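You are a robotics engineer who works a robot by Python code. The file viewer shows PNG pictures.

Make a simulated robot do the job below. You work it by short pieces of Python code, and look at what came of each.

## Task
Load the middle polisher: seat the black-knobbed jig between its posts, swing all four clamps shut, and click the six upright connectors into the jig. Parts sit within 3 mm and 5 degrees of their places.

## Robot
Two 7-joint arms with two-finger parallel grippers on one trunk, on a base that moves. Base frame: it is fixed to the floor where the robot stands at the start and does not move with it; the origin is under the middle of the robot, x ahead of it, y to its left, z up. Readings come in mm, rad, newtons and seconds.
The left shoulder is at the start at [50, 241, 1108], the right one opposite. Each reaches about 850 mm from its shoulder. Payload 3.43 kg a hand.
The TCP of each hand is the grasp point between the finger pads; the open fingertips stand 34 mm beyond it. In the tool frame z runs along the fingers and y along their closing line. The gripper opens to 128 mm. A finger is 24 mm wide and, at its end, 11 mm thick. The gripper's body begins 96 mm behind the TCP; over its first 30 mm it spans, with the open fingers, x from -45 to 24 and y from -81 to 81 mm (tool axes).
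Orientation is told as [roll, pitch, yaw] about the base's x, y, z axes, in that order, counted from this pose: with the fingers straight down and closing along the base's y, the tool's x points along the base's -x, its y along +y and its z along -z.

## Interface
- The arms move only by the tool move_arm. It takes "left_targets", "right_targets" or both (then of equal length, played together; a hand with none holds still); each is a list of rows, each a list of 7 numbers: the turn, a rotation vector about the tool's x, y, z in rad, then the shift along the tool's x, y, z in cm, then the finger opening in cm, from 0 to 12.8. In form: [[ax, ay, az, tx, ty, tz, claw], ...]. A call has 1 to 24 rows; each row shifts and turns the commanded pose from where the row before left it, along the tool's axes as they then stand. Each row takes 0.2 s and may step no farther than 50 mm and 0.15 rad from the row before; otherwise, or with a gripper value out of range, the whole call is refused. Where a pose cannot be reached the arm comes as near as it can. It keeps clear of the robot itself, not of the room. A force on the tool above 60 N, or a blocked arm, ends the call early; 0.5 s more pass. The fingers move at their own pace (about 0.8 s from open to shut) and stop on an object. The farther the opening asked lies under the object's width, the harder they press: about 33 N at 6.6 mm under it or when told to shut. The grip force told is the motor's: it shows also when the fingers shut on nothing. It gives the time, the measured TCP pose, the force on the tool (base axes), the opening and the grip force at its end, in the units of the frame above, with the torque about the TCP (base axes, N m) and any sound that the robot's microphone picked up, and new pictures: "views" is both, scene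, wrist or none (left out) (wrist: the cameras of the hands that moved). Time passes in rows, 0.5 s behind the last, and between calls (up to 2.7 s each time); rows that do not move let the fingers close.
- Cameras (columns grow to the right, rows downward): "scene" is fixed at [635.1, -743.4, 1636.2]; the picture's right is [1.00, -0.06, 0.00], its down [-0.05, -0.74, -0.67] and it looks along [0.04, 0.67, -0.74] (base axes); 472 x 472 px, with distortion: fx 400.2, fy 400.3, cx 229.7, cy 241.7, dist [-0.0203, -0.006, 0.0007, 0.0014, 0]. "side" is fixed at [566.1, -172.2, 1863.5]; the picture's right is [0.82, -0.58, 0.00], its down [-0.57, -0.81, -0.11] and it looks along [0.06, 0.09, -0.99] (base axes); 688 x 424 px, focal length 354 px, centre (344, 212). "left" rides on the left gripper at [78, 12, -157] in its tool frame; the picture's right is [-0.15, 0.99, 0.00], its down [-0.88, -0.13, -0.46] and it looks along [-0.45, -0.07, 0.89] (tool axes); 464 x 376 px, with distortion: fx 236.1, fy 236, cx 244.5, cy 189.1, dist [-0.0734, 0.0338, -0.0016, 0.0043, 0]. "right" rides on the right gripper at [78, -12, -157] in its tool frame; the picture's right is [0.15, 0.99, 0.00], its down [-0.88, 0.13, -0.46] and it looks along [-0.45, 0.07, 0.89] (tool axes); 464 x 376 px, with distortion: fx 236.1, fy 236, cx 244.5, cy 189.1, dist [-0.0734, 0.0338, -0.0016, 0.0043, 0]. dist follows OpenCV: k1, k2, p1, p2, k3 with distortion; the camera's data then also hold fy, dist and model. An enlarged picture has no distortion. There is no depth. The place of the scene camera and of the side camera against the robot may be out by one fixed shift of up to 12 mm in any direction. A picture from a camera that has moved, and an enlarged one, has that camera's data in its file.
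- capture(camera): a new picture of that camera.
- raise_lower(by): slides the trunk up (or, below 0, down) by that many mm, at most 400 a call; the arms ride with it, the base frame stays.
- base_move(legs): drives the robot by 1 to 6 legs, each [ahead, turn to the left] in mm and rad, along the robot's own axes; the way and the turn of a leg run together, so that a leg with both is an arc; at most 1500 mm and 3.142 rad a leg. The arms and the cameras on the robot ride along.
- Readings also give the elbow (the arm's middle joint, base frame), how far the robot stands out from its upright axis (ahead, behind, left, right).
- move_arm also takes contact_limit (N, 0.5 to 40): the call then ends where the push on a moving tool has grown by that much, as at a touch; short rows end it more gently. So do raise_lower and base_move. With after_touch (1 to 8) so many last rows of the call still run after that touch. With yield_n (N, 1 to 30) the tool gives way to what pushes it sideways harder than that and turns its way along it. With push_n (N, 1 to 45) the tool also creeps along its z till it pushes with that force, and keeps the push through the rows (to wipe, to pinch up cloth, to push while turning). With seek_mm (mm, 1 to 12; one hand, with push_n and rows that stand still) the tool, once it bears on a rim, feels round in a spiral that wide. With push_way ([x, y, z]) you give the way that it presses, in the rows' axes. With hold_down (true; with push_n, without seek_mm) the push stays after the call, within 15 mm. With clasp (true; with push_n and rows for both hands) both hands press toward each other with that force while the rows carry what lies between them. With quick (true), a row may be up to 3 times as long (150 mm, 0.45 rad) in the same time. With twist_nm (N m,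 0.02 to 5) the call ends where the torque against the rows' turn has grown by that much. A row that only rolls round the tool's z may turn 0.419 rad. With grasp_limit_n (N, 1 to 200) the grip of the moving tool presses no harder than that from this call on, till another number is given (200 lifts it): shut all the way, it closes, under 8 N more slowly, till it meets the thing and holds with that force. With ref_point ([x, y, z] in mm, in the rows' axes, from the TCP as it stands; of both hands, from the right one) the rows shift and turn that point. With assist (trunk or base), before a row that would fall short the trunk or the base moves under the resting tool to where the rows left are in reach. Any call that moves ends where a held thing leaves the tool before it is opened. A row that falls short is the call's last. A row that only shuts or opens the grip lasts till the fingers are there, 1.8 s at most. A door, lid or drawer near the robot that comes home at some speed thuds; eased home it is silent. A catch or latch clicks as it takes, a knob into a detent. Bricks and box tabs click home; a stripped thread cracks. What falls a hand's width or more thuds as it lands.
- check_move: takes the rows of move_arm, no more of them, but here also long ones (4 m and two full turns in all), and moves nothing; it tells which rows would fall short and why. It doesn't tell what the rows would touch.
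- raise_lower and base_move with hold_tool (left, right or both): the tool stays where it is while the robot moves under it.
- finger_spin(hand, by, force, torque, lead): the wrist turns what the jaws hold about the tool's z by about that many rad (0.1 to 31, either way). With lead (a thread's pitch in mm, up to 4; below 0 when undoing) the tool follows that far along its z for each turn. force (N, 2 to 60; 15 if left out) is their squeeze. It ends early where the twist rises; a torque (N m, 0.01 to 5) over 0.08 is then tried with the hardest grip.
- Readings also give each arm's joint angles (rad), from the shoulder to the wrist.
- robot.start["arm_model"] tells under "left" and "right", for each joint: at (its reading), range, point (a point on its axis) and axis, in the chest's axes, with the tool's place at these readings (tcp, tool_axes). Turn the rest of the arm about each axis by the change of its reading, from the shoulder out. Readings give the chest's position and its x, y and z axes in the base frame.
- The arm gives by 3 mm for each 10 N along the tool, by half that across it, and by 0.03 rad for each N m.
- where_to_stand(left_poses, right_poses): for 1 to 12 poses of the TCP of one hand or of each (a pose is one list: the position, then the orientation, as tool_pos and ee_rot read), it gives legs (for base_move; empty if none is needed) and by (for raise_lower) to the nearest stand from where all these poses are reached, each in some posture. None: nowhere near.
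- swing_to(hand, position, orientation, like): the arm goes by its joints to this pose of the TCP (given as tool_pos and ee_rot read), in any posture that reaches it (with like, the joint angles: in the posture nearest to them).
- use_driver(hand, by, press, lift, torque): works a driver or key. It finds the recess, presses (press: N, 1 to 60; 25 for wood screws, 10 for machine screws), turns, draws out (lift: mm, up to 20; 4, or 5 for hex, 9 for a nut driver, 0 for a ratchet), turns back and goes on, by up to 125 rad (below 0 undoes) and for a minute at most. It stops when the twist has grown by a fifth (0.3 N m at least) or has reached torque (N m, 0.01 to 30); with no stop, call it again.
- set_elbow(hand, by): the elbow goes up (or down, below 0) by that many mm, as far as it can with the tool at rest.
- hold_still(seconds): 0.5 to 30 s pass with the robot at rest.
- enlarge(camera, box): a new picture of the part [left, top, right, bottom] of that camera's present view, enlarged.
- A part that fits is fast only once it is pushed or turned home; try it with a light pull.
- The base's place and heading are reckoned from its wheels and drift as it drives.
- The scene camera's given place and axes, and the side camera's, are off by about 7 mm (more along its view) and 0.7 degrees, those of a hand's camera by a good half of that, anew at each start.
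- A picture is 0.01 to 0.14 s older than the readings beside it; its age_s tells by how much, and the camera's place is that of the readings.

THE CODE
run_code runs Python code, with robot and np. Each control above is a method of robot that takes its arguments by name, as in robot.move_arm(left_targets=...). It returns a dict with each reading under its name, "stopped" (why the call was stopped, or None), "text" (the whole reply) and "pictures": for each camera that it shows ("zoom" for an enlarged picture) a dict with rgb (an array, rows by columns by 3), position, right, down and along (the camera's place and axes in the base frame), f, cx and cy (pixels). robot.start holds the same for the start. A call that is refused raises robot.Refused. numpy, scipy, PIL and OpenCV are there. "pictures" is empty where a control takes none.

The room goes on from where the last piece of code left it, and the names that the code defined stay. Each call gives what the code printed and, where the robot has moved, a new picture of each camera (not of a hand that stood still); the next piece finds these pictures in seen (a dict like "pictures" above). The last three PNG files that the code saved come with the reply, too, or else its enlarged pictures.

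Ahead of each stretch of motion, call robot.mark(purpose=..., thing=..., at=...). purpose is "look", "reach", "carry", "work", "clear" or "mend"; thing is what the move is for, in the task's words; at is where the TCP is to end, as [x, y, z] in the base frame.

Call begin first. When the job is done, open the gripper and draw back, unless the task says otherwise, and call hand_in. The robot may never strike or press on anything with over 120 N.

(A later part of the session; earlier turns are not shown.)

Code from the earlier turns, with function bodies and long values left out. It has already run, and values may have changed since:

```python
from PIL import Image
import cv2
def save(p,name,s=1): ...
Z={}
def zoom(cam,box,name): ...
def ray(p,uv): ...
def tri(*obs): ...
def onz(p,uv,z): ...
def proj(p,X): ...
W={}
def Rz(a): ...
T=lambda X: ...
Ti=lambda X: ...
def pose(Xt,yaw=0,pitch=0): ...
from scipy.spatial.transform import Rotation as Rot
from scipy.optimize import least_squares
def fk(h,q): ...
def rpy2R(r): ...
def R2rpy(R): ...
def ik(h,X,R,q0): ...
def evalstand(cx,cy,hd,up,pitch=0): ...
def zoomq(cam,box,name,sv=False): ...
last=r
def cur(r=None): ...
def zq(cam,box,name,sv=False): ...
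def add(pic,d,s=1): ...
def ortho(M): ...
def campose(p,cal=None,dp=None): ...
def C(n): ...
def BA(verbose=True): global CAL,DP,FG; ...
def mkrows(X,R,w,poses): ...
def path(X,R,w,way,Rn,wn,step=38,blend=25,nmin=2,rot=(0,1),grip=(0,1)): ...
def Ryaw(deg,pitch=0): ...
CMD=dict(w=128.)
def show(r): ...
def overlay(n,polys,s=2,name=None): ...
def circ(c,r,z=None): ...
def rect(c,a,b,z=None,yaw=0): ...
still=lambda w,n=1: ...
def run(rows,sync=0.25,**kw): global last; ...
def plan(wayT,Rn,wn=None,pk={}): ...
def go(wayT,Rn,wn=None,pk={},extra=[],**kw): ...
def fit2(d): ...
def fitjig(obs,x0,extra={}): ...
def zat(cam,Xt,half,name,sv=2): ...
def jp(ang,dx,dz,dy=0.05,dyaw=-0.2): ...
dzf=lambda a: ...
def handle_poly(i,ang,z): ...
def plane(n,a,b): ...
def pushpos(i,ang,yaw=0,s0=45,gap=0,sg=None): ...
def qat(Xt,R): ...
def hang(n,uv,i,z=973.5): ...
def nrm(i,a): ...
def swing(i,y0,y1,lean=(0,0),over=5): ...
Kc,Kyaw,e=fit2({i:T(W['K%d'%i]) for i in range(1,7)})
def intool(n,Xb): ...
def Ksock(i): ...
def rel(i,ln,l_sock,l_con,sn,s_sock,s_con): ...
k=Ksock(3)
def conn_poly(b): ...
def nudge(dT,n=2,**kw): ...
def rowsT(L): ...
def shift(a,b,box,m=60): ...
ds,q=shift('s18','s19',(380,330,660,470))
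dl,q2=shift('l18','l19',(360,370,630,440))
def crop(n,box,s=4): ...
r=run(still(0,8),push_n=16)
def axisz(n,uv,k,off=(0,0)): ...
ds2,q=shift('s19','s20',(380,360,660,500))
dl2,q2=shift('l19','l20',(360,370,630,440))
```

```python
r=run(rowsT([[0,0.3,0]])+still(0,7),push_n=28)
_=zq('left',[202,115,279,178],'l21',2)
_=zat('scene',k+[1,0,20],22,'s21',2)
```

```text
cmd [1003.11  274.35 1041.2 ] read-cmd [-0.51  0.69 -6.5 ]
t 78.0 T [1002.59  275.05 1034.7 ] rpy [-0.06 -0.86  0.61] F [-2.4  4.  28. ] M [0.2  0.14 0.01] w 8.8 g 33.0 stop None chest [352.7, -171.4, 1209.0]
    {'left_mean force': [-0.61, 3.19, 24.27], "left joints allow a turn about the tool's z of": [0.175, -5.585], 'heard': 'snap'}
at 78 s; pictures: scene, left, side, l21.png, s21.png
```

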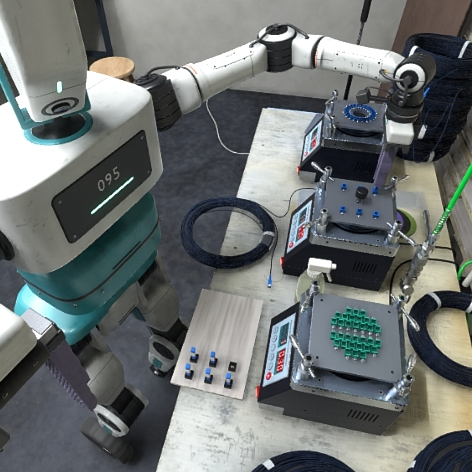

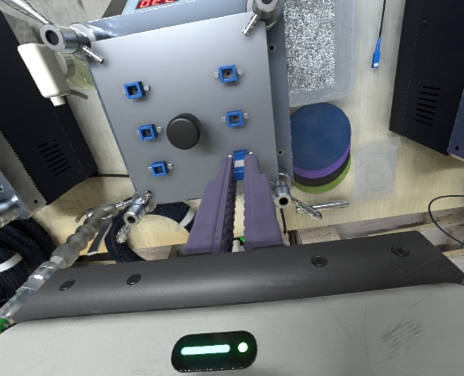

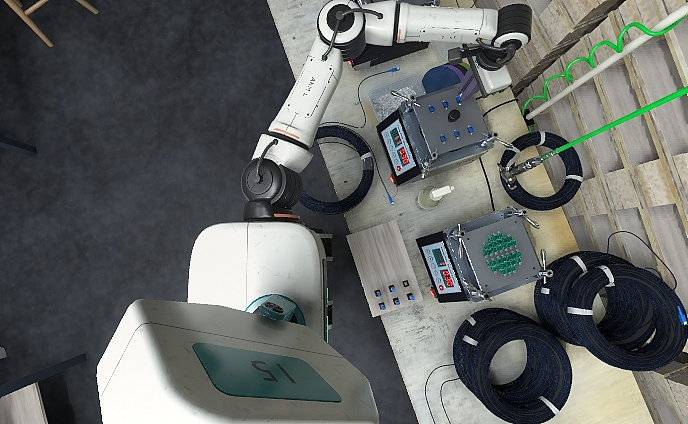

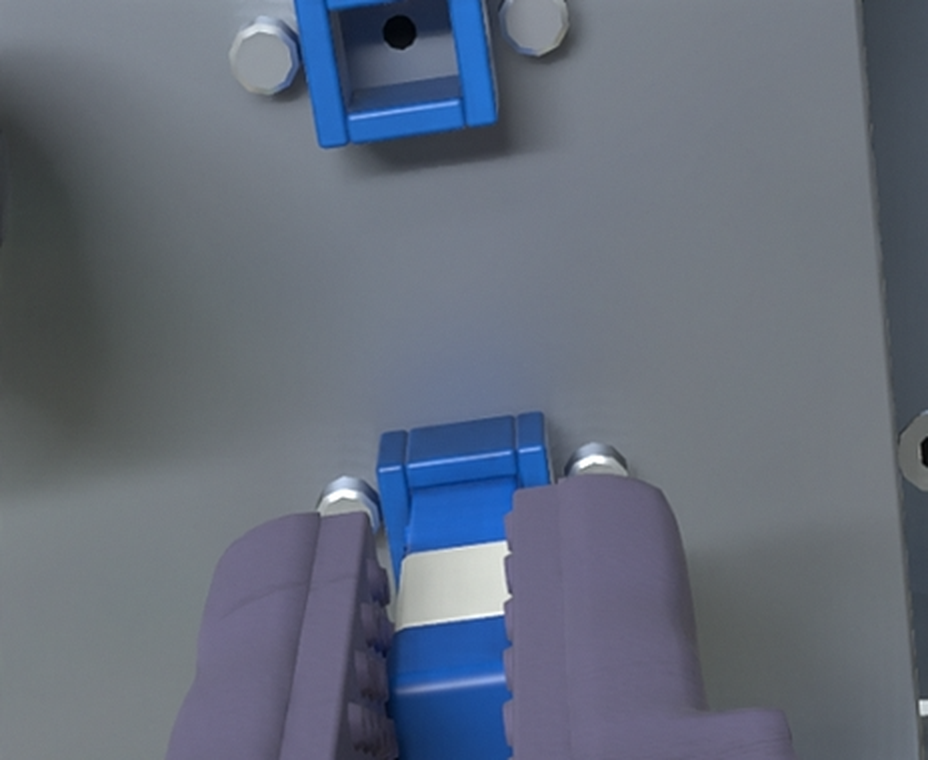

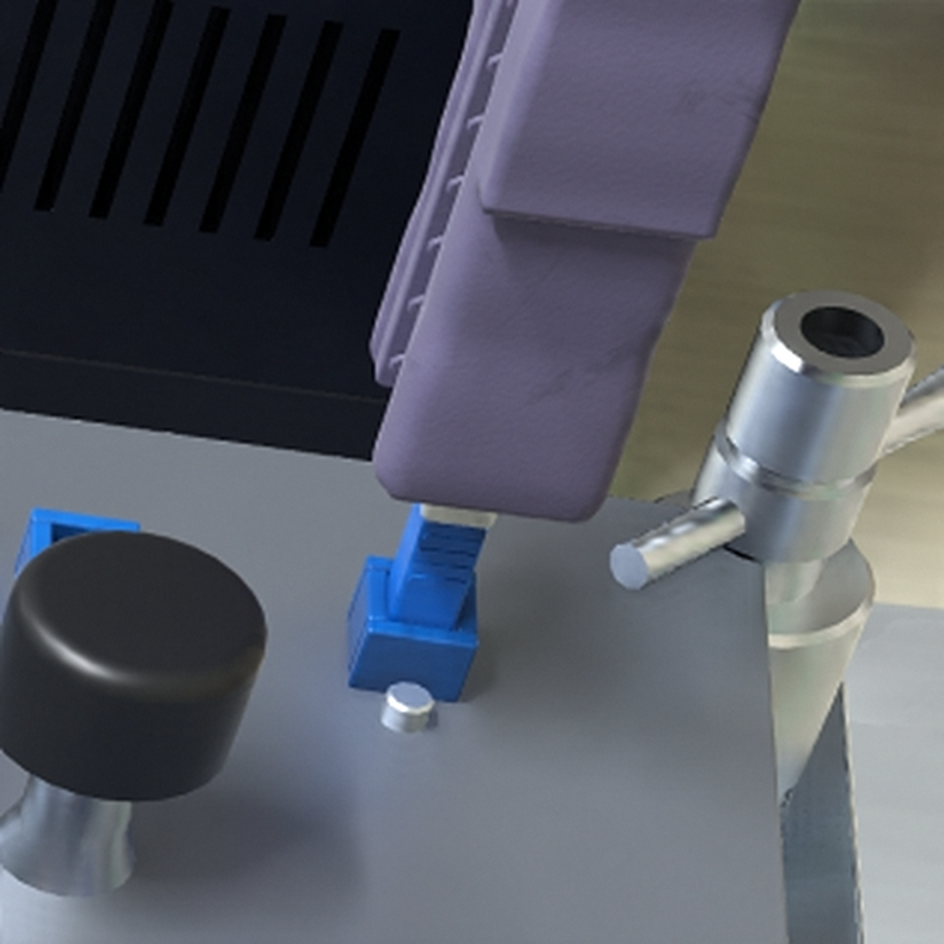

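```python
r=run(rowsT([[0,0,0.8]]*2)+still(0,2))
_=zq('left',[202,115,279,178],'l22',0)
_=zat('scene',k+[1,0,20],22,'s22',0)
print(shift('s21','s22',(380,400,660,540)),shift('l21','l22',(360,400,630,470)))
```

```text
cmd [1002.59  275.05 1036.3 ] read-cmd [ 0.19  0.06 -1.7 ]
t 78.9 T [1002.78  275.11 1034.6 ] rpy [-0.11 -0.69  0.56] F [-2.2  2.1 24.5] M [ 0.16  0.17 -0.02] w 8.8 g 33.1 stop None chest [353.0, -171.4, 1209.0]
    {'left_mean force': [-2.4, 3.59, 24.44], "left joints allow a turn about the tool's z of": [0.175, -5.585]}
(array([0.47, 0.25]), 0.9902719855308533) (array([ 0.02, -0.05]), 0.9979209899902344)
at 79 s; pictures: scene, side, 151_zoom.png, 152_zoom.png
```

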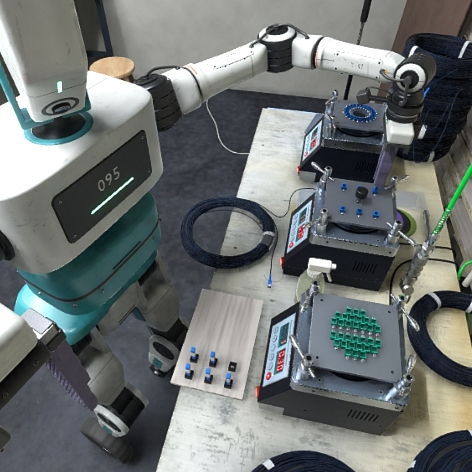

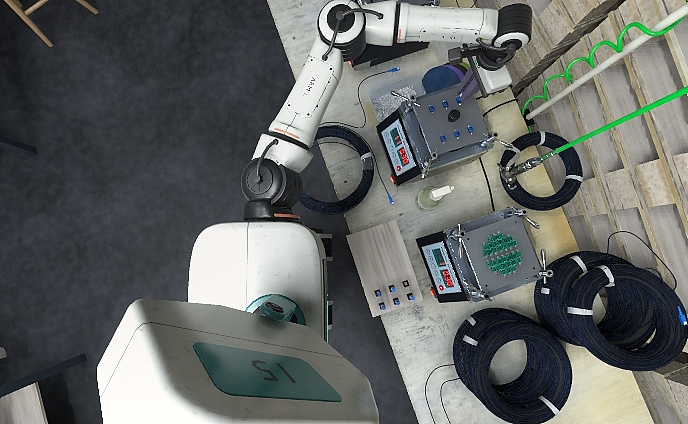

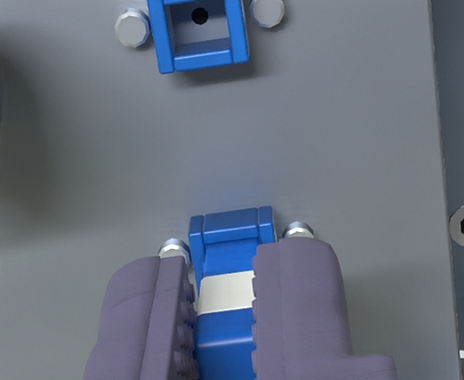

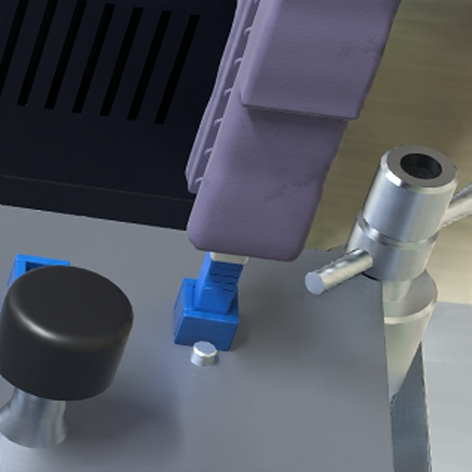

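```python
r=run(rowsT([[0,0,3.0]]*3)+still(0,1))
f=r['left_contact_force'][2];kk=(24.4-f)/9;print('stiffness',kk)
if f>-2.5: r=run(rowsT([[0,0,(f+4)/kk]])+still(0,2))
_=zq('left',[202,115,279,178],'l23',1)
_=zat('scene',k+[1,0,20],22,'s23',1)
print(shift('s21','s23',(380,400,660,540)),shift('l21','l23',(360,400,630,470)))
```

```text
cmd [1002.64  275.06 1044.88] read-cmd [ 0.27 -0.02 -8.47]
t 79.8 T [1002.91  275.04 1036.4 ] rpy [-0.4  -0.34  0.56] F [-2.2 -0.3  7. ] M [-0.02  0.13  0.01] w 8.8 g 32.4 stop None chest [354.4, -172.1, 1209.2]
    {"left joints allow a turn about the tool's z of": [0.175, -5.585]}
stiffness 1.9333333333333331
cmd [1002.91  275.04 1042.09] read-cmd [-0.06  0.19 -5.59]
t 80.5 T [1002.85  275.23 1036.5 ] rpy [-0.46 -0.34  0.56] F [ 1.4 -2.6 -2.7] M [-0.16 -0.01 -0.02] w 8.8 g 33.5 stop None chest [355.8, -171.4, 1208.3]
    {'left_mean force': [-0.39, -2.0, -2.5], "left joints allow a turn about the tool's z of": [0.175, -5.585]}
(array([ 2.91, -1.92]), 0.9667755365371704) (array([-0.88, -0.53]), 0.976420521736145)
at 81 s; pictures: scene, right, side, l23.png, s23.png
```

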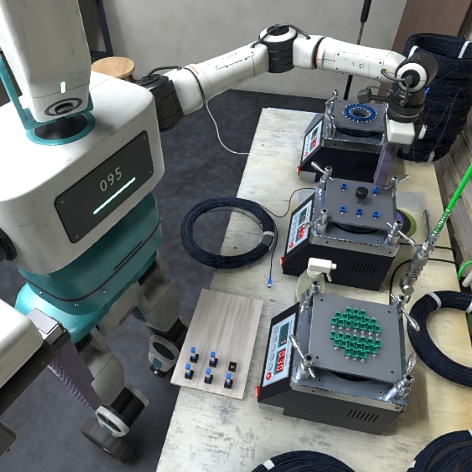

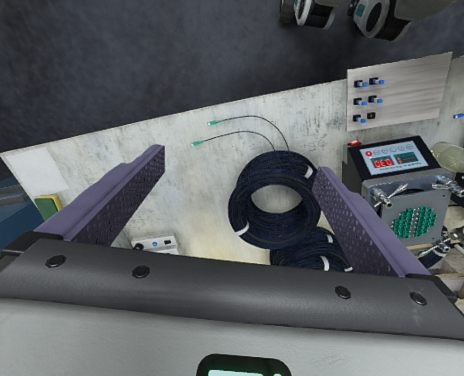

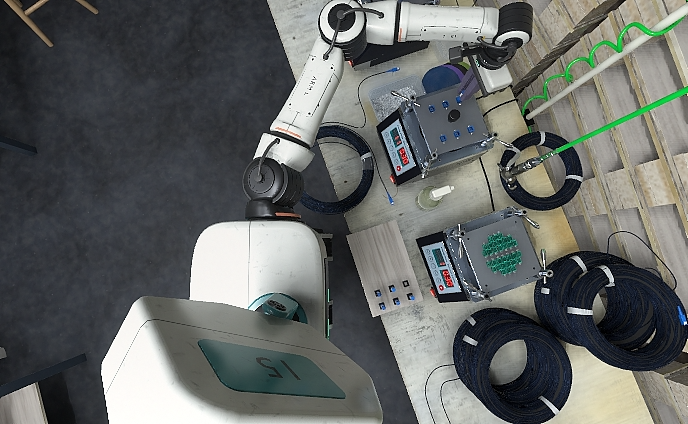

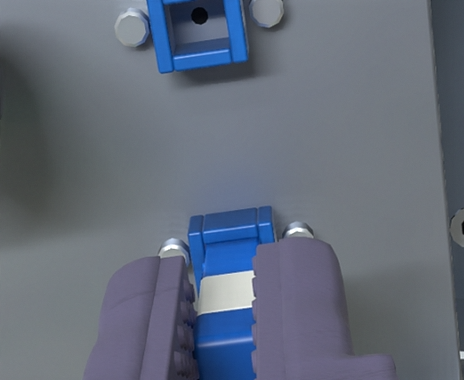

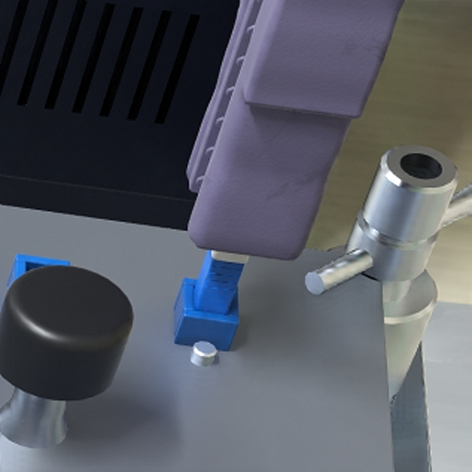

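```python
def release_and_reach(n,ci):
    c=T(cur()[0])
    robot.mark(purpose="clear",thing="connector %d"%(n-1),at=[float(v) for v in Ti(c+[0,0,40])])
    run(still(22,1),sync=1)
    c=T(CMD['X']);g=T(W['C%d'%ci])+[-0.3,0.8,17.3]
    robot.mark(purpose="reach",thing="connector %d"%n,at=[float(v) for v in Ti(g)])
    go([c+[0,0,52],[780,60,1060],[g[0],g[1],905],g],Ryaw(0),26,dict(step=40,blend=13,grip=(0.2,0.4),rot=(0.1,0.7)))
    zq('left',[175,105,305,215],'lp%d'%n,1.5)
    ds,q=shift('l15','lp%d'%n,(420,400,540,530));top=onz(C('lp%d'%n),(np.array([482,482])+ds)/2,807.4);o=intool('lp%d'%n,top);print('match',ds,q,'top',T(top),'in tool',o)
    return o
o=release_and_reach(2,2)
_=zq('scene',[285,140,425,280],'s24',2)
```

```text
cmd [1002.85  275.23 1036.5 ] read-cmd [0.01 0.32 0.3 ]
t 81.7 T [1002.86  275.55 1036.8 ] rpy [-0.74 -0.29  0.61] F [ 0.4 -0.4  0.2] M [-0.04  0.02 -0.05] w 21.8 g 0.0 stop None chest [355.5, -171.2, 1208.4]
    {'left_mean force': [-0.15, -0.08, 0.04], "left joints allow a turn about the tool's z of": [0.175, -5.585]}
cmd [ 698.03 -156.36  824.8 ] read-cmd [-1.37  5.13 -4.  ]
t 86.9 T [ 696.65 -151.23  820.8 ] rpy [ 0.52  0.06 -0.25] F [0.2 0.1 0. ] M [-0.01  0.01  0.  ] w 25.0 g 0.0 stop None chest [355.5, -171.2, 1208.3]
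    {"left joints allow a turn about the tool's z of": [1.92, -4.538]}
match [-115.33 -329.14] 0.6834073066711426 top [ 654.06 -155.01  807.4 ] in tool [42.56 -4.08 13.41]
at 87 s; pictures: scene, left, side, lp2.png, s24.png
```

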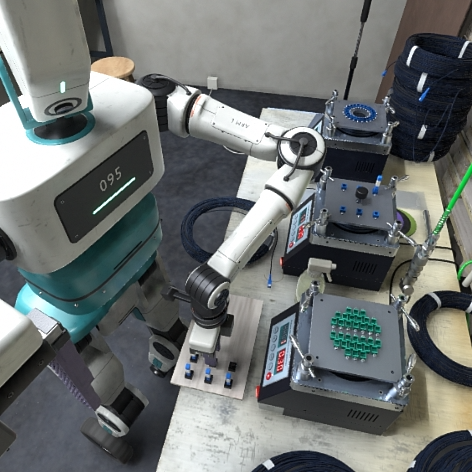

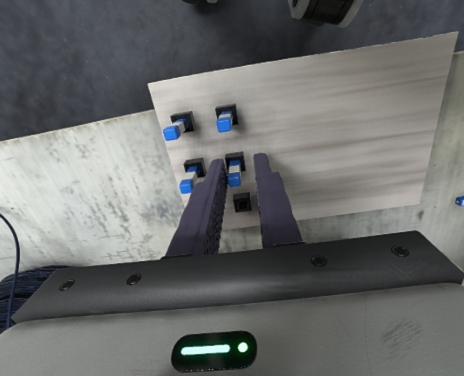

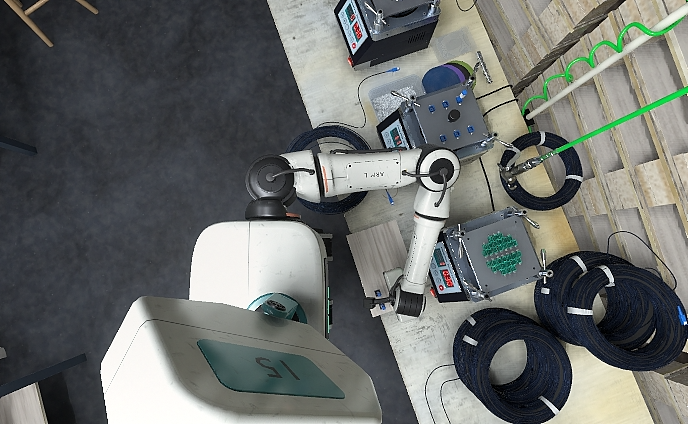

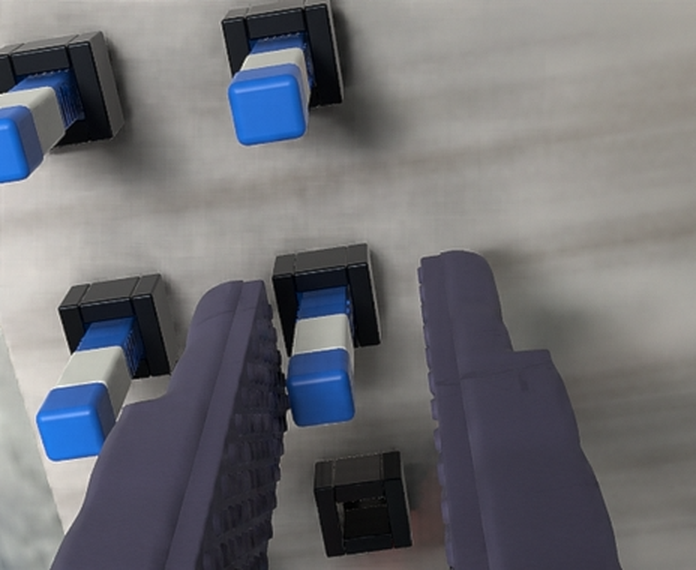

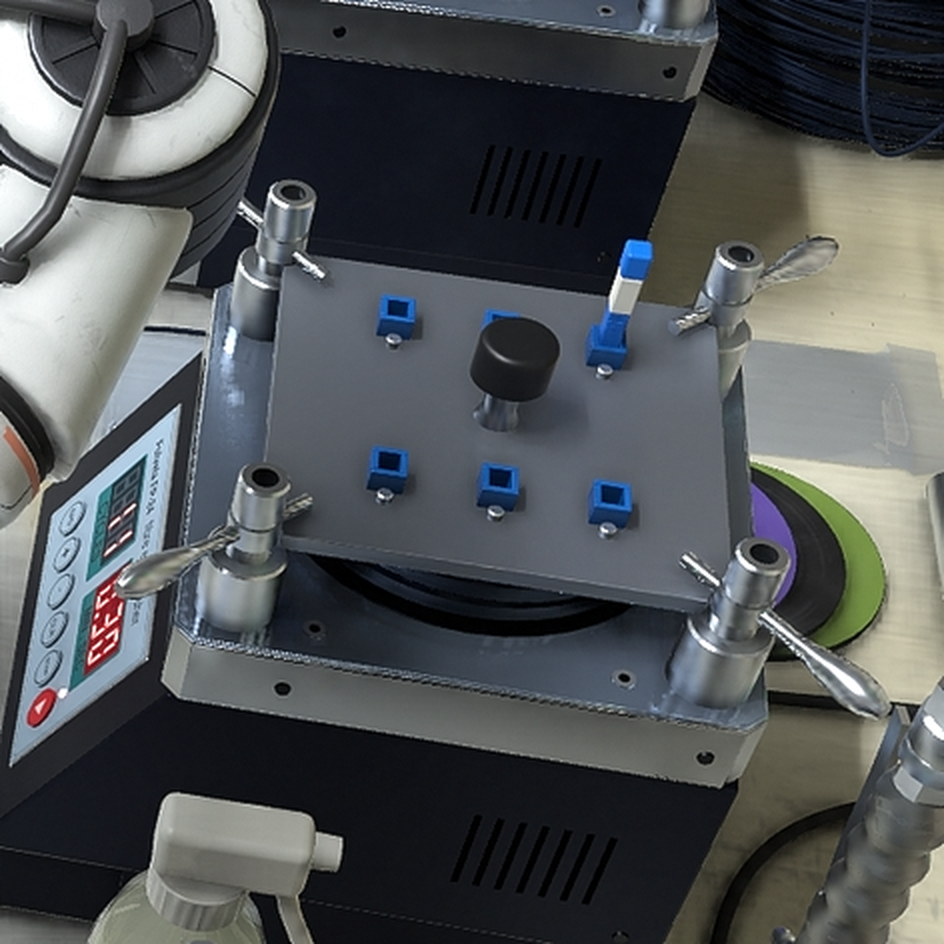

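```python
def run(rows,sync=0.4,**kw):
    global last
    kw.setdefault('views','none')
    last=robot.move_arm(left_targets=rows,**kw);CMD['w']=rows[-1][6]*10
    X,R=CMD['X'],CMD['R'];X0=X.copy()
    for r in rows: X=X+R@np.array(r[3:6])*10;R=R@Rot.from_rotvec(r[:3]).as_matrix()
    Xm,Rm=cur();D=X-X0;dl=np.zeros(3)
    if np.linalg.norm(D)>300 and not last['stopped']:
        dl=0.45*np.cross(D,Xm-X)/(D@D)+0.25*Rot.from_matrix(Rm@R.T).as_rotvec();sync=0.8
    if last['stopped'] or 'push_n' in kw or np.linalg.norm(X-Xm)>5: sync=1
    print('cmd',T(X),'read-cmd',T(Xm-X))
    CMD['X']=X+sync*(Xm-X);CMD['R']=Rot.from_rotvec(dl).as_matrix()@R
    show(last);return last
top=T(onz(C('lp2'),np.array([323,401])/1.5,807.4));print(top)
go([[top[0],top[1],825.8]],Ryaw(0),18,dict(nmin=2))
zq('left',[175,105,305,215],'lp2b',1.5)
def findtop(n,guess):
    p=C(n);u=proj(p,Ti(guess))[0];im=np.array(p['rgb']).astype(float);m=np.clip((im[...,2]-im[...,0]-45)/40,0,1)
    best=None
    def score(c):
        P=np.array([Ti(x) for x in rect(c,8.6,9.7,c[2]-0.6)+rect(c,8.6,9.7,c[2]-12)]);h=cv2.convexHull((proj(p,P)*16-8).round().astype(np.int32))
        M=np.zeros(m.shape,np.uint8);cv2.fillConvexPoly(M,h,255,cv2.LINE_AA,4);return ((m-0.5)*M).sum()/255
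    c=np.array(guess,float)
    for st,n_ in((1,6),(0.3,3),(0.1,3)):
        G=[c+[i*st,j*st,0] for i in range(-n_,n_+1) for j in range(-n_,n_+1)];c=max(G,key=score)
    o=intool(n,Ti(c));print('top',c,'in tool',o,'score',round(score(c)));return c,o
findtop('l15',np.r_[T(W['C3'])[:2],807.4]);top,o=findtop('lp2b',np.r_[T(W['C2'])[:2],807.4])
```

```text
[ 698.74 -155.71  807.4 ]
cmd [ 698.74 -155.71  825.8 ] read-cmd [-0.58 -1.12  0.  ]
t 87.9 T [ 698.16 -156.83  825.8 ] rpy [-0.11 -0.06  0.21] F [ 0.3 -0.4  0.1] M [ 0.01 -0.02  0.01] w 17.7 g 0.0 stop None chest [355.5, -171.2, 1208.3]
    {"left joints allow a turn about the tool's z of": [1.92, -4.538]}
top [ 743.88 -157.47  807.4 ] in tool [ 0.16  1.41 19.59] score 737
top [ 699.23 -156.16  807.4 ] in tool [-1.05  0.7  18.4 ] score 612
at 88 s; pictures: scene, left, side, lp2b.png
```

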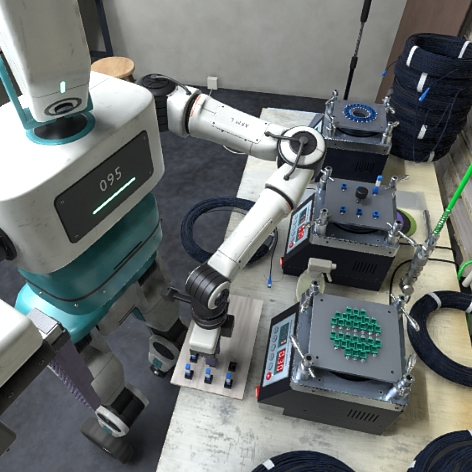

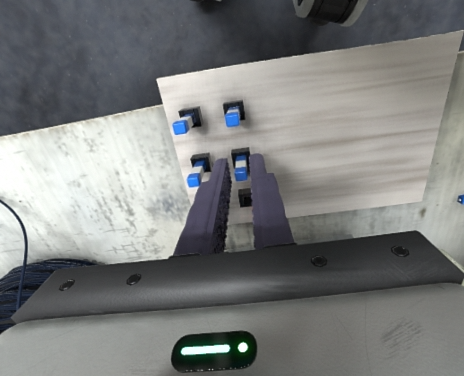

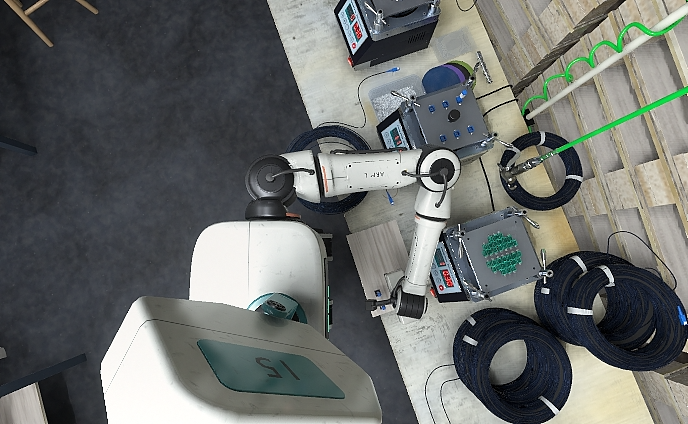

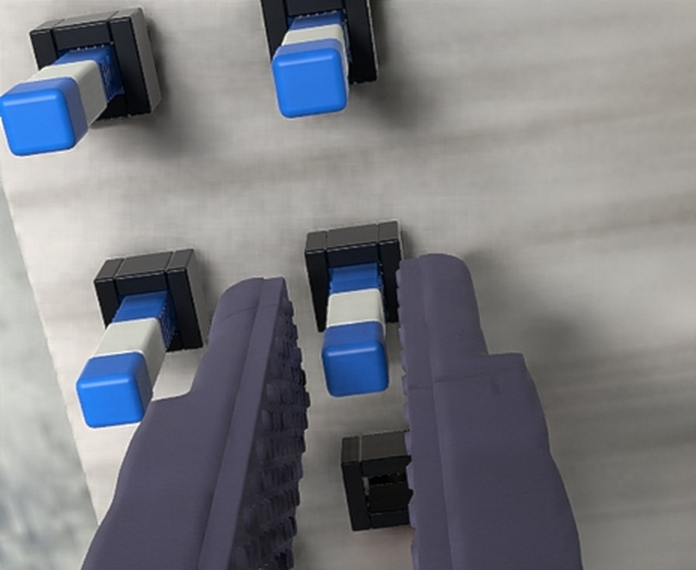

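```python
def grip_and_carry(n,o,ki,dz=0):
    r=run([[0,0,0,0,float(o[1]+0.3)/10,dz/10,1.6]]+still(0,2))
    if not(7.5<r['left_gripper_width']<10.5) or np.linalg.norm(r['left_mean force'])>4: print('CHECK GRIP');return
    c=T(CMD['X']);k=Ksock(ki)+[o[0],0,0]
    robot.mark(purpose="carry",thing="connector %d"%n,at=[float(v) for v in Ti(k+[0,0,61])])
    go([c+[0,0,90],[770,20,1075],[k[0]-60,k[1]-50,1112],[k[0],k[1],1108],[k[0],k[1],1053]],Ryaw(Kyaw),0,dict(step=40,blend=17))
    look('h%d'%n,ki)
def look(tag,ki,sv=True):
    zq('left',[202,115,279,178],'l'+tag,2 if sv else 0)
    zat('scene',Ksock(ki)+[1,0,20],22,'s'+tag,2 if sv else 0)
    zat('side',Ksock(ki)+[1,0,20],22,'d'+tag,2 if sv else 0)
grip_and_carry(2,o,2)
```

```text
cmd [ 698.51 -155.15  825.8 ] read-cmd [-0.3  -1.14 -0.2 ]
t 88.9 T [ 698.2  -156.29  825.6 ] rpy [-0.11 -0.06  0.21] F [-0.6  0.5 -0.3] M [ 0.01 -0.02 -0.03] w 8.9 g 32.9 stop None chest [355.5, -171.2, 1208.3]
    {'left_mean force': [-0.24, -0.21, 0.12], "left joints allow a turn about the tool's z of": [1.92, -4.538]}
cmd [ 964.49  274.49 1053.  ] read-cmd [ 1.97 -1.28  0.8 ]
t 93.9 T [ 966.45  273.2  1053.8 ] rpy [ 0.11 -0.06  0.79] F [ 1.2 -0.3  0.5] M [ 0.    0.   -0.01] w 8.9 g 32.5 stop None chest [356.4, -171.5, 1210.8]
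    {"left joints allow a turn about the tool's z of": [0.349, -5.585]}
at 94 s; pictures: scene, left, side, lh2.png, sh2.png, dh2.png
```

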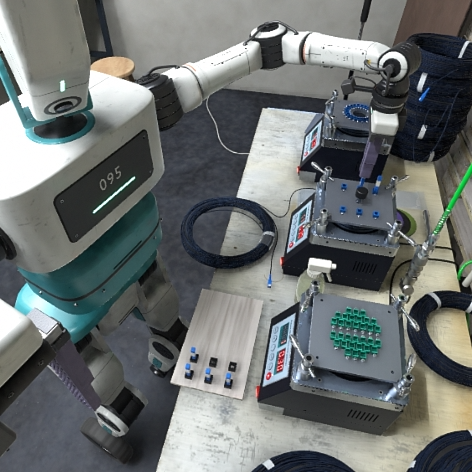

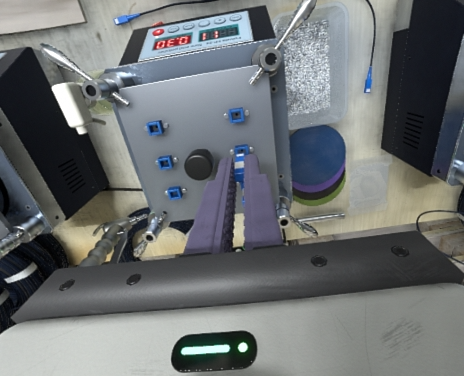

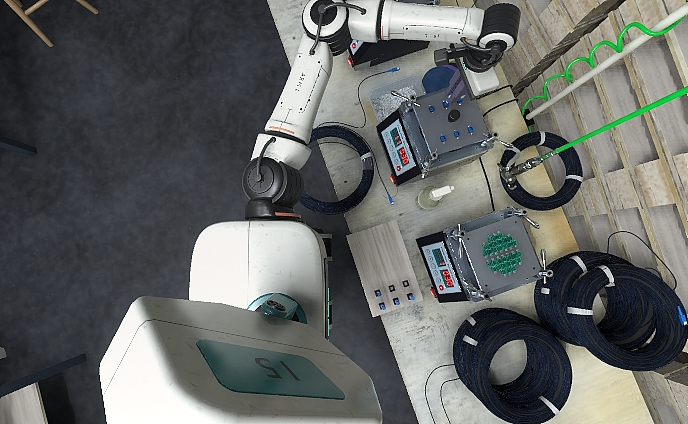

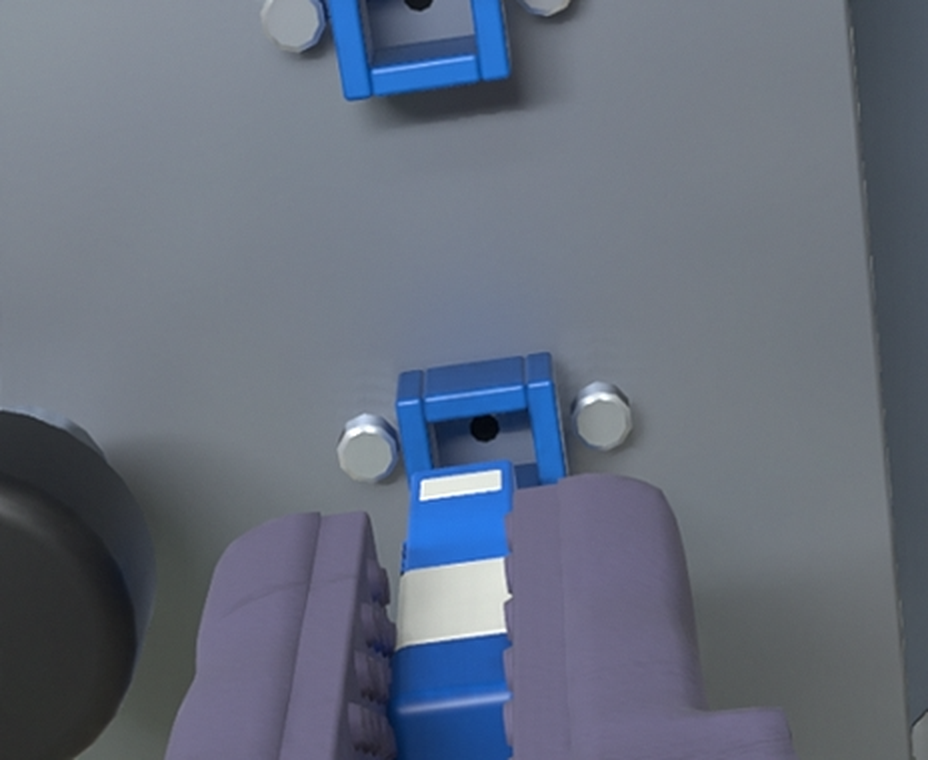

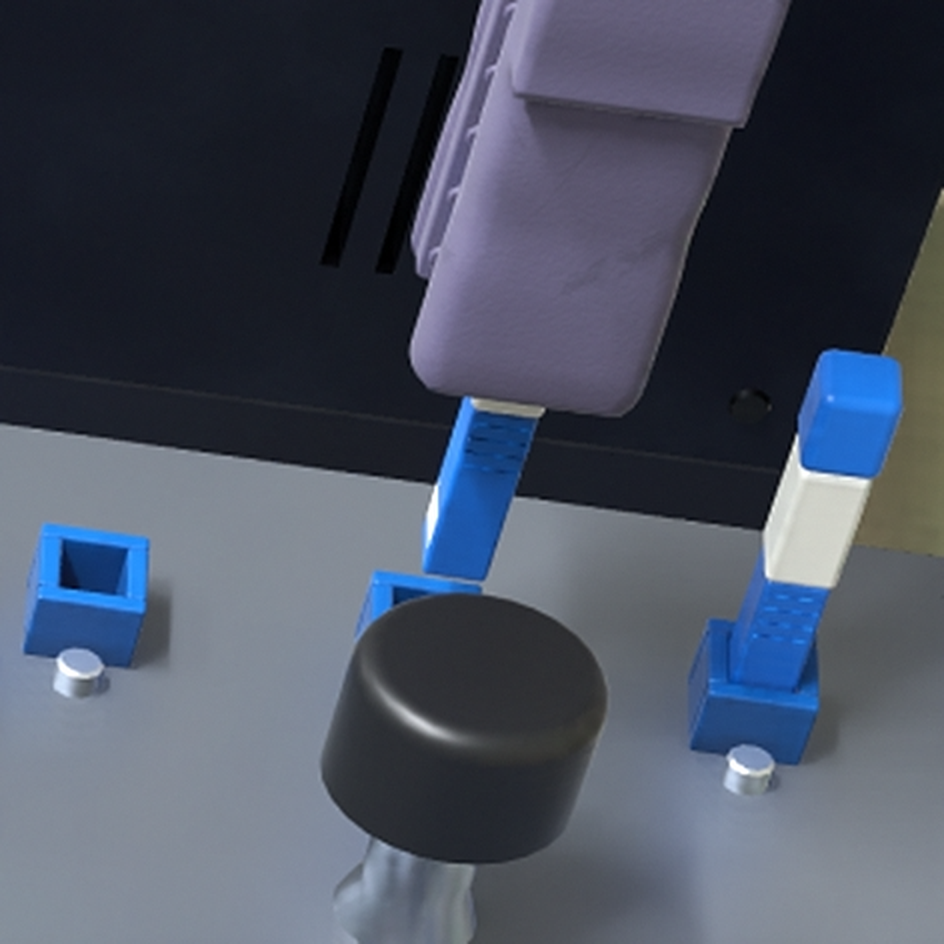

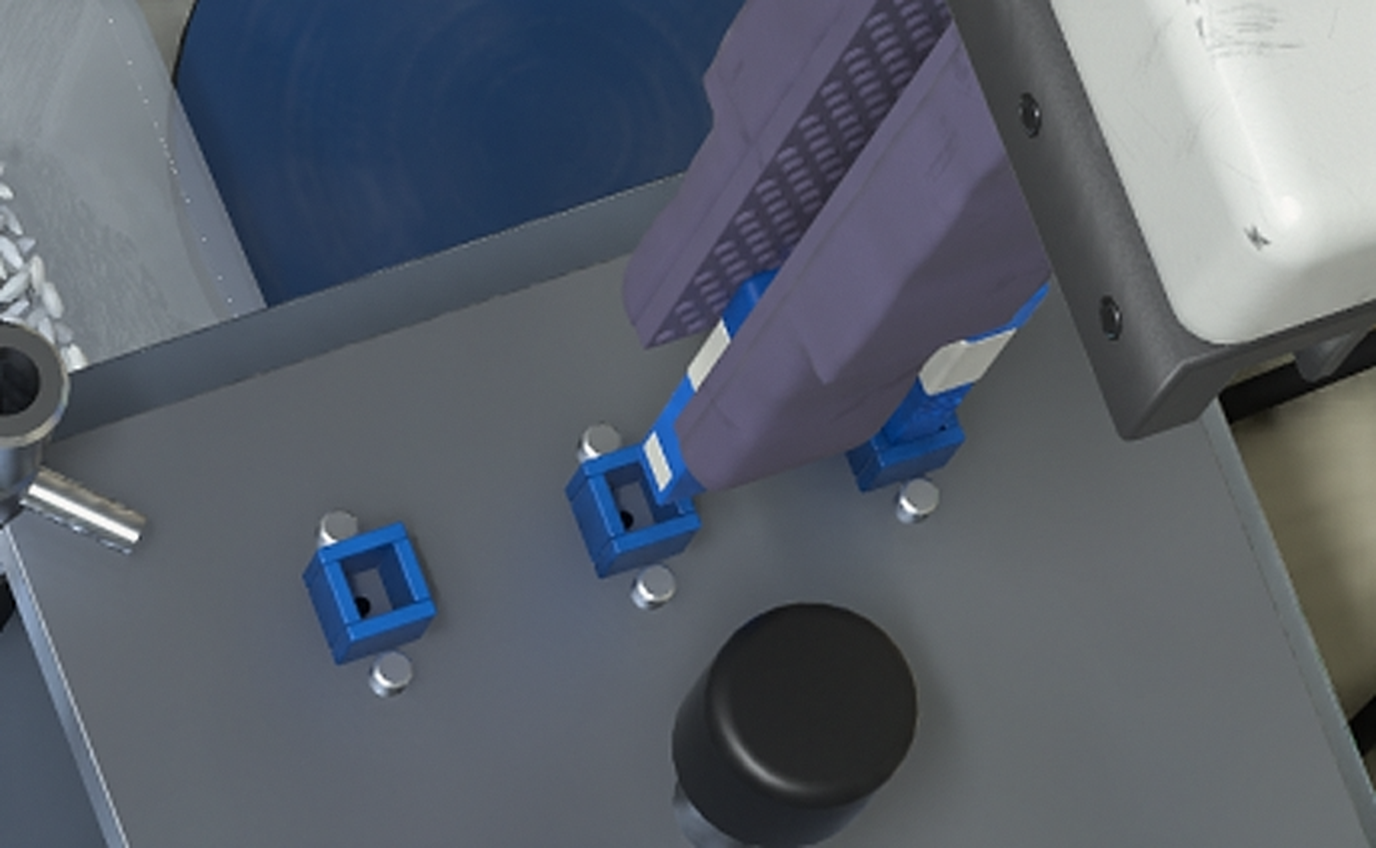

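```python
def shiftw(a,b,box,m=120):
    f=lambda n:cv2.GaussianBlur(np.array(Z[n]['rgb']).astype(np.float32),(0,0),0.8)
    A,B=f(a),f(b);x0,y0,x1,y1=[int(v/2) for v in box];m//=2
    r=cv2.matchTemplate(B,A[y0:y1,x0:x1],cv2.TM_CCOEFF_NORMED);M=np.full(r.shape,-2.);M[max(1,y0-m):y0+m,max(1,x0-m):x0+m]=0
    y,x=np.unravel_index((r+M).argmax(),r.shape);sp=lambda a,b,c:0.5*(a-c)/(a-2*b+c)
    return 2*np.array([x+sp(*r[y,x-1:x+2])-x0,y+sp(*r[y-1:y+2,x])-y0]),round(float(r[y,x]),2)
def measure(tag,ki,s_con):
    a,qa=shiftw('l17','l'+tag,(366,312,556,400));b,qb=shiftw('l17','l'+tag,(416,456,510,500),50)
    print('sock',a+(464,386.5),qa,'con',b+(464,451),qb)
    ss_=proj(C('s'+tag),Ti(Ksock(ki)))[0]*2+[2.15,0.3];print('scene socket',ss_)
    return rel(ki,'l'+tag,a+(464,386.5),b+(464,451),'s'+tag,ss_,np.array(s_con))
def to_mouth(n,ki,s_con,h=2.0):
    d=measure('h%d'%n,ki,s_con)
    if np.abs(d[:2]).max()>5 or not 4<d[2]<16: print('CHECK');return
    run(rowsT([[-d[0]*0.6,-d[1]*0.6,-(d[2]-h)*0.35],[-d[0]*0.4,-d[1]*0.4,-(d[2]-h)*0.4],[0,0,-(d[2]-h)*0.25]]))
    look('m%d'%n,ki);u,v=s_con
    ds,q=shiftw('sh%d'%n,'sm%d'%n,(u-50,v-260,u+200,v-150));print('finger shift',ds,q)
    return measure('m%d'%n,ki,np.array(s_con)+ds*0.98)
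d=to_mouth(2,2,(453.5,576.5))
```

```text
sock [480.75 414.53] 0.99 con [462.16 466.24] 0.98
scene socket [428.45 611.67]
tip-socket [ 0.61 -1.6  10.47] res [-0.33 -1.57  2.11 -0.21] tip in tool [ 0.38 -0.45 67.71] sock px err [ -3.94 -10.08] [-2.15 -0.3 ]
cmd [ 965.45  275.06 1045.17] read-cmd [-1.03  0.66 -1.47]
t 94.7 T [ 964.43  275.72 1043.7 ] rpy [ 0.11 -0.11  0.79] F [ 0.3  0.2 -0.2] M [-0.01 -0.04  0.02] w 8.9 g 33.3 stop None chest [356.4, -171.5, 1210.8]
    {"left joints allow a turn about the tool's z of": [0.349, -5.585]}
finger shift [-30.63  56.1 ] 0.96
sock [465.55 456.85] 0.86 con [463.95 467.82] 0.98
scene socket [428.45 611.67]
tip-socket [-0.03 -0.23  1.  ] res [-1.03 -4.74  6.43 -0.73] tip in tool [-0.93 -1.61 67.08] sock px err [-16.59  10.84] [-2.15 -0.3 ]
at 95 s; pictures: scene, left, side, lm2.png, sm2.png, dm2.png
```

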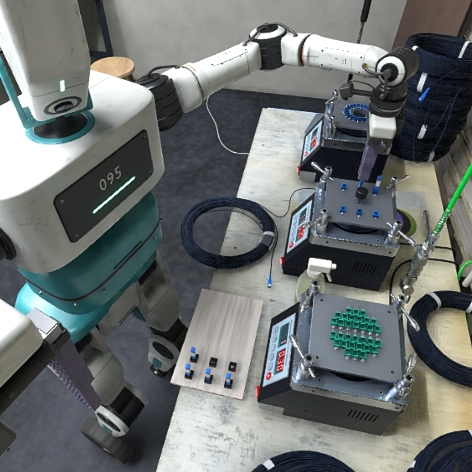

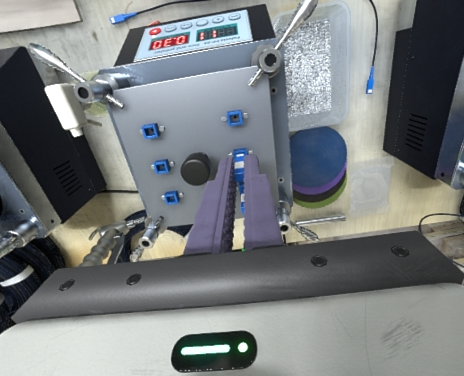

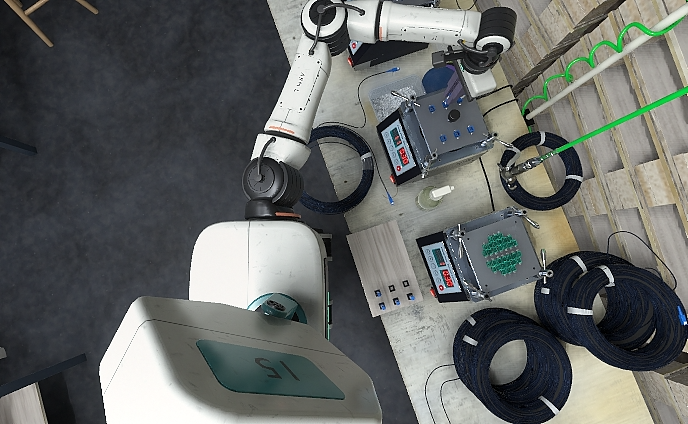

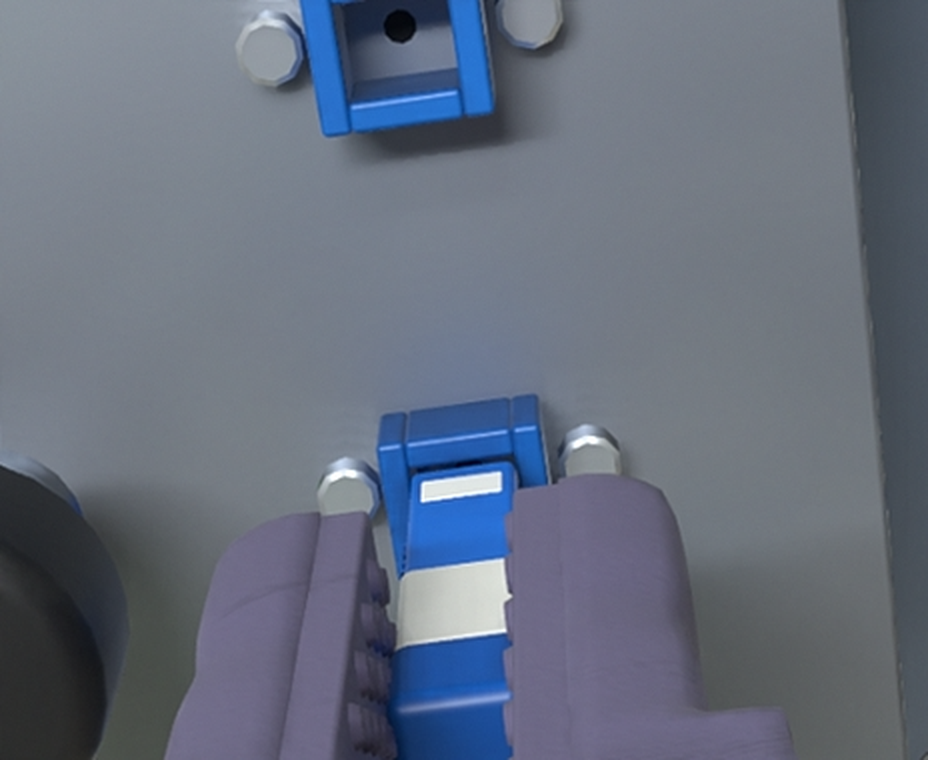

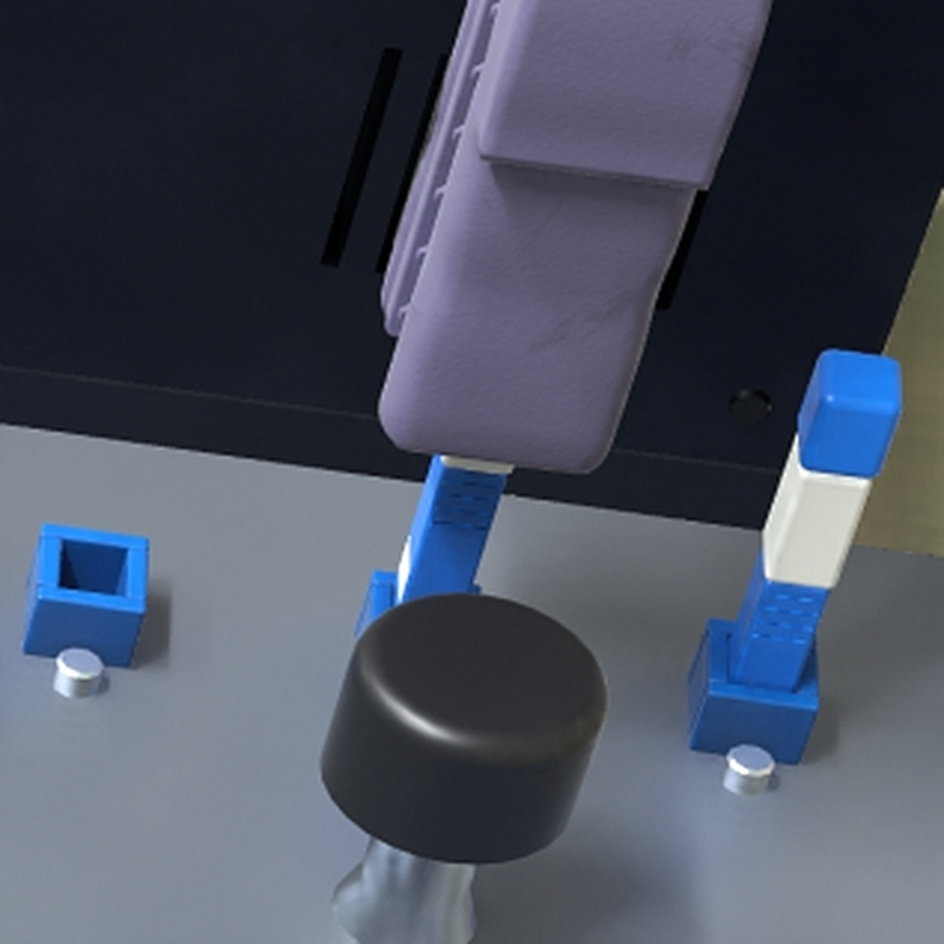

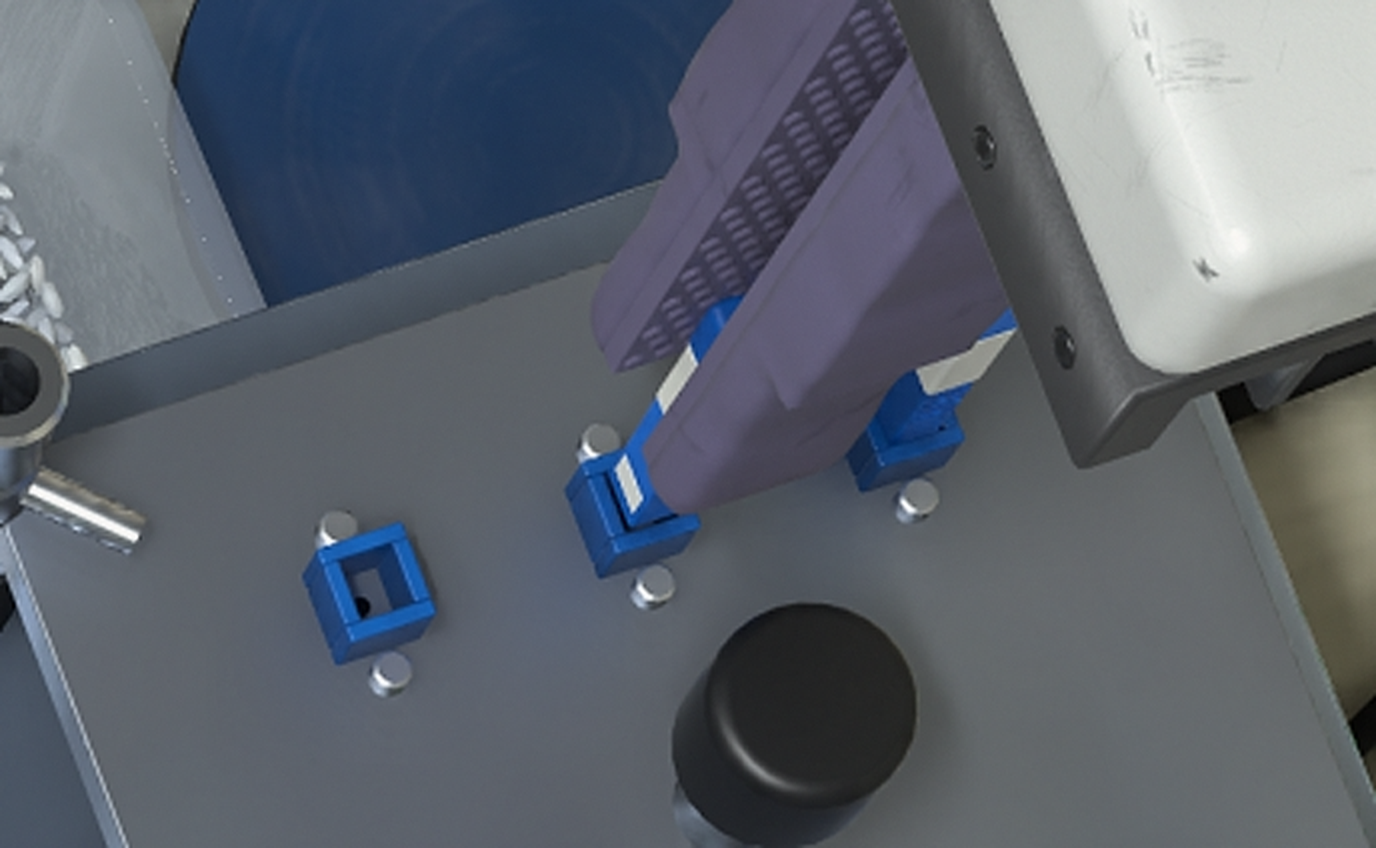

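```python
def enter(n,ki,d,s_con):
    dz=d[2]+3.2
    run(rowsT([[-d[0],-d[1],-0.2]]+[[0,0,-(dz-0.2)/4]]*4),contact_limit=5)
    look('e%d'%n,ki,False);u,v=s_con
    ds,q=shiftw('sh%d'%n,'se%d'%n,(u-50,v-260,u+200,v-150));print('finger shift',ds,q)
    return measure('e%d'%n,ki,np.array(s_con)+ds*0.98)
def press(n,ki):
    robot.mark(purpose="work",thing="connector %d"%n,at=[float(v) for v in Ti(Ksock(ki)+[0,0,60])])
    r=run(still(0,10),push_n=28)
    look('p%d'%n+'x',ki,False)
    if 'snap' not in str(r.get('heard','')): print('NO SNAP');look('q%d'%n,ki);return False
    f=r['left_contact_force'][2];up=(f+3.5)/1.87
    r=run(rowsT([[0,0,up*a] for a in (0.35,0.3,0.22,0.13)])+still(0,2))
    look('q%d'%n,ki)
    print('moved in pull',shiftw('lp%dx'%n,'lq%d'%n,(360,400,630,480)),shiftw('sp%dx'%n,'sq%d'%n,(380,380,640,520)))
    return True
e=enter(2,2,d,(453.5,576.5))
if e[2]<-1.0: ok=press(2,2)
```

```text
cmd [ 965.07  275.55 1040.38] read-cmd [-0.45 -0.82  1.92]
t 96.0 T [ 964.63  274.73 1042.3 ] rpy [-0.06  0.    0.67] F [ 1.4 -0.3  4.2] M [-0.03 -0.05 -0.02] w 8.9 g 32.8 stop None chest [356.0, -171.7, 1210.9]
    {"left joints allow a turn about the tool's z of": [0.349, -5.585]}
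finger shift [-31.05  66.89] 0.83
sock [465.53 460.45] 0.71 con [462.92 468.37] 0.98
scene socket [428.45 611.67]
tip-socket [ 0.22 -0.37 -0.45] res [-0.94 -4.35  5.9  -0.66] tip in tool [-1.12 -0.56 67.13] sock px err [-2.86 10.19] [-2.15 -0.3 ]
at 96 s; pictures: scene, side, 179_zoom.png, 180_zoom.png, 181_zoom.png
```

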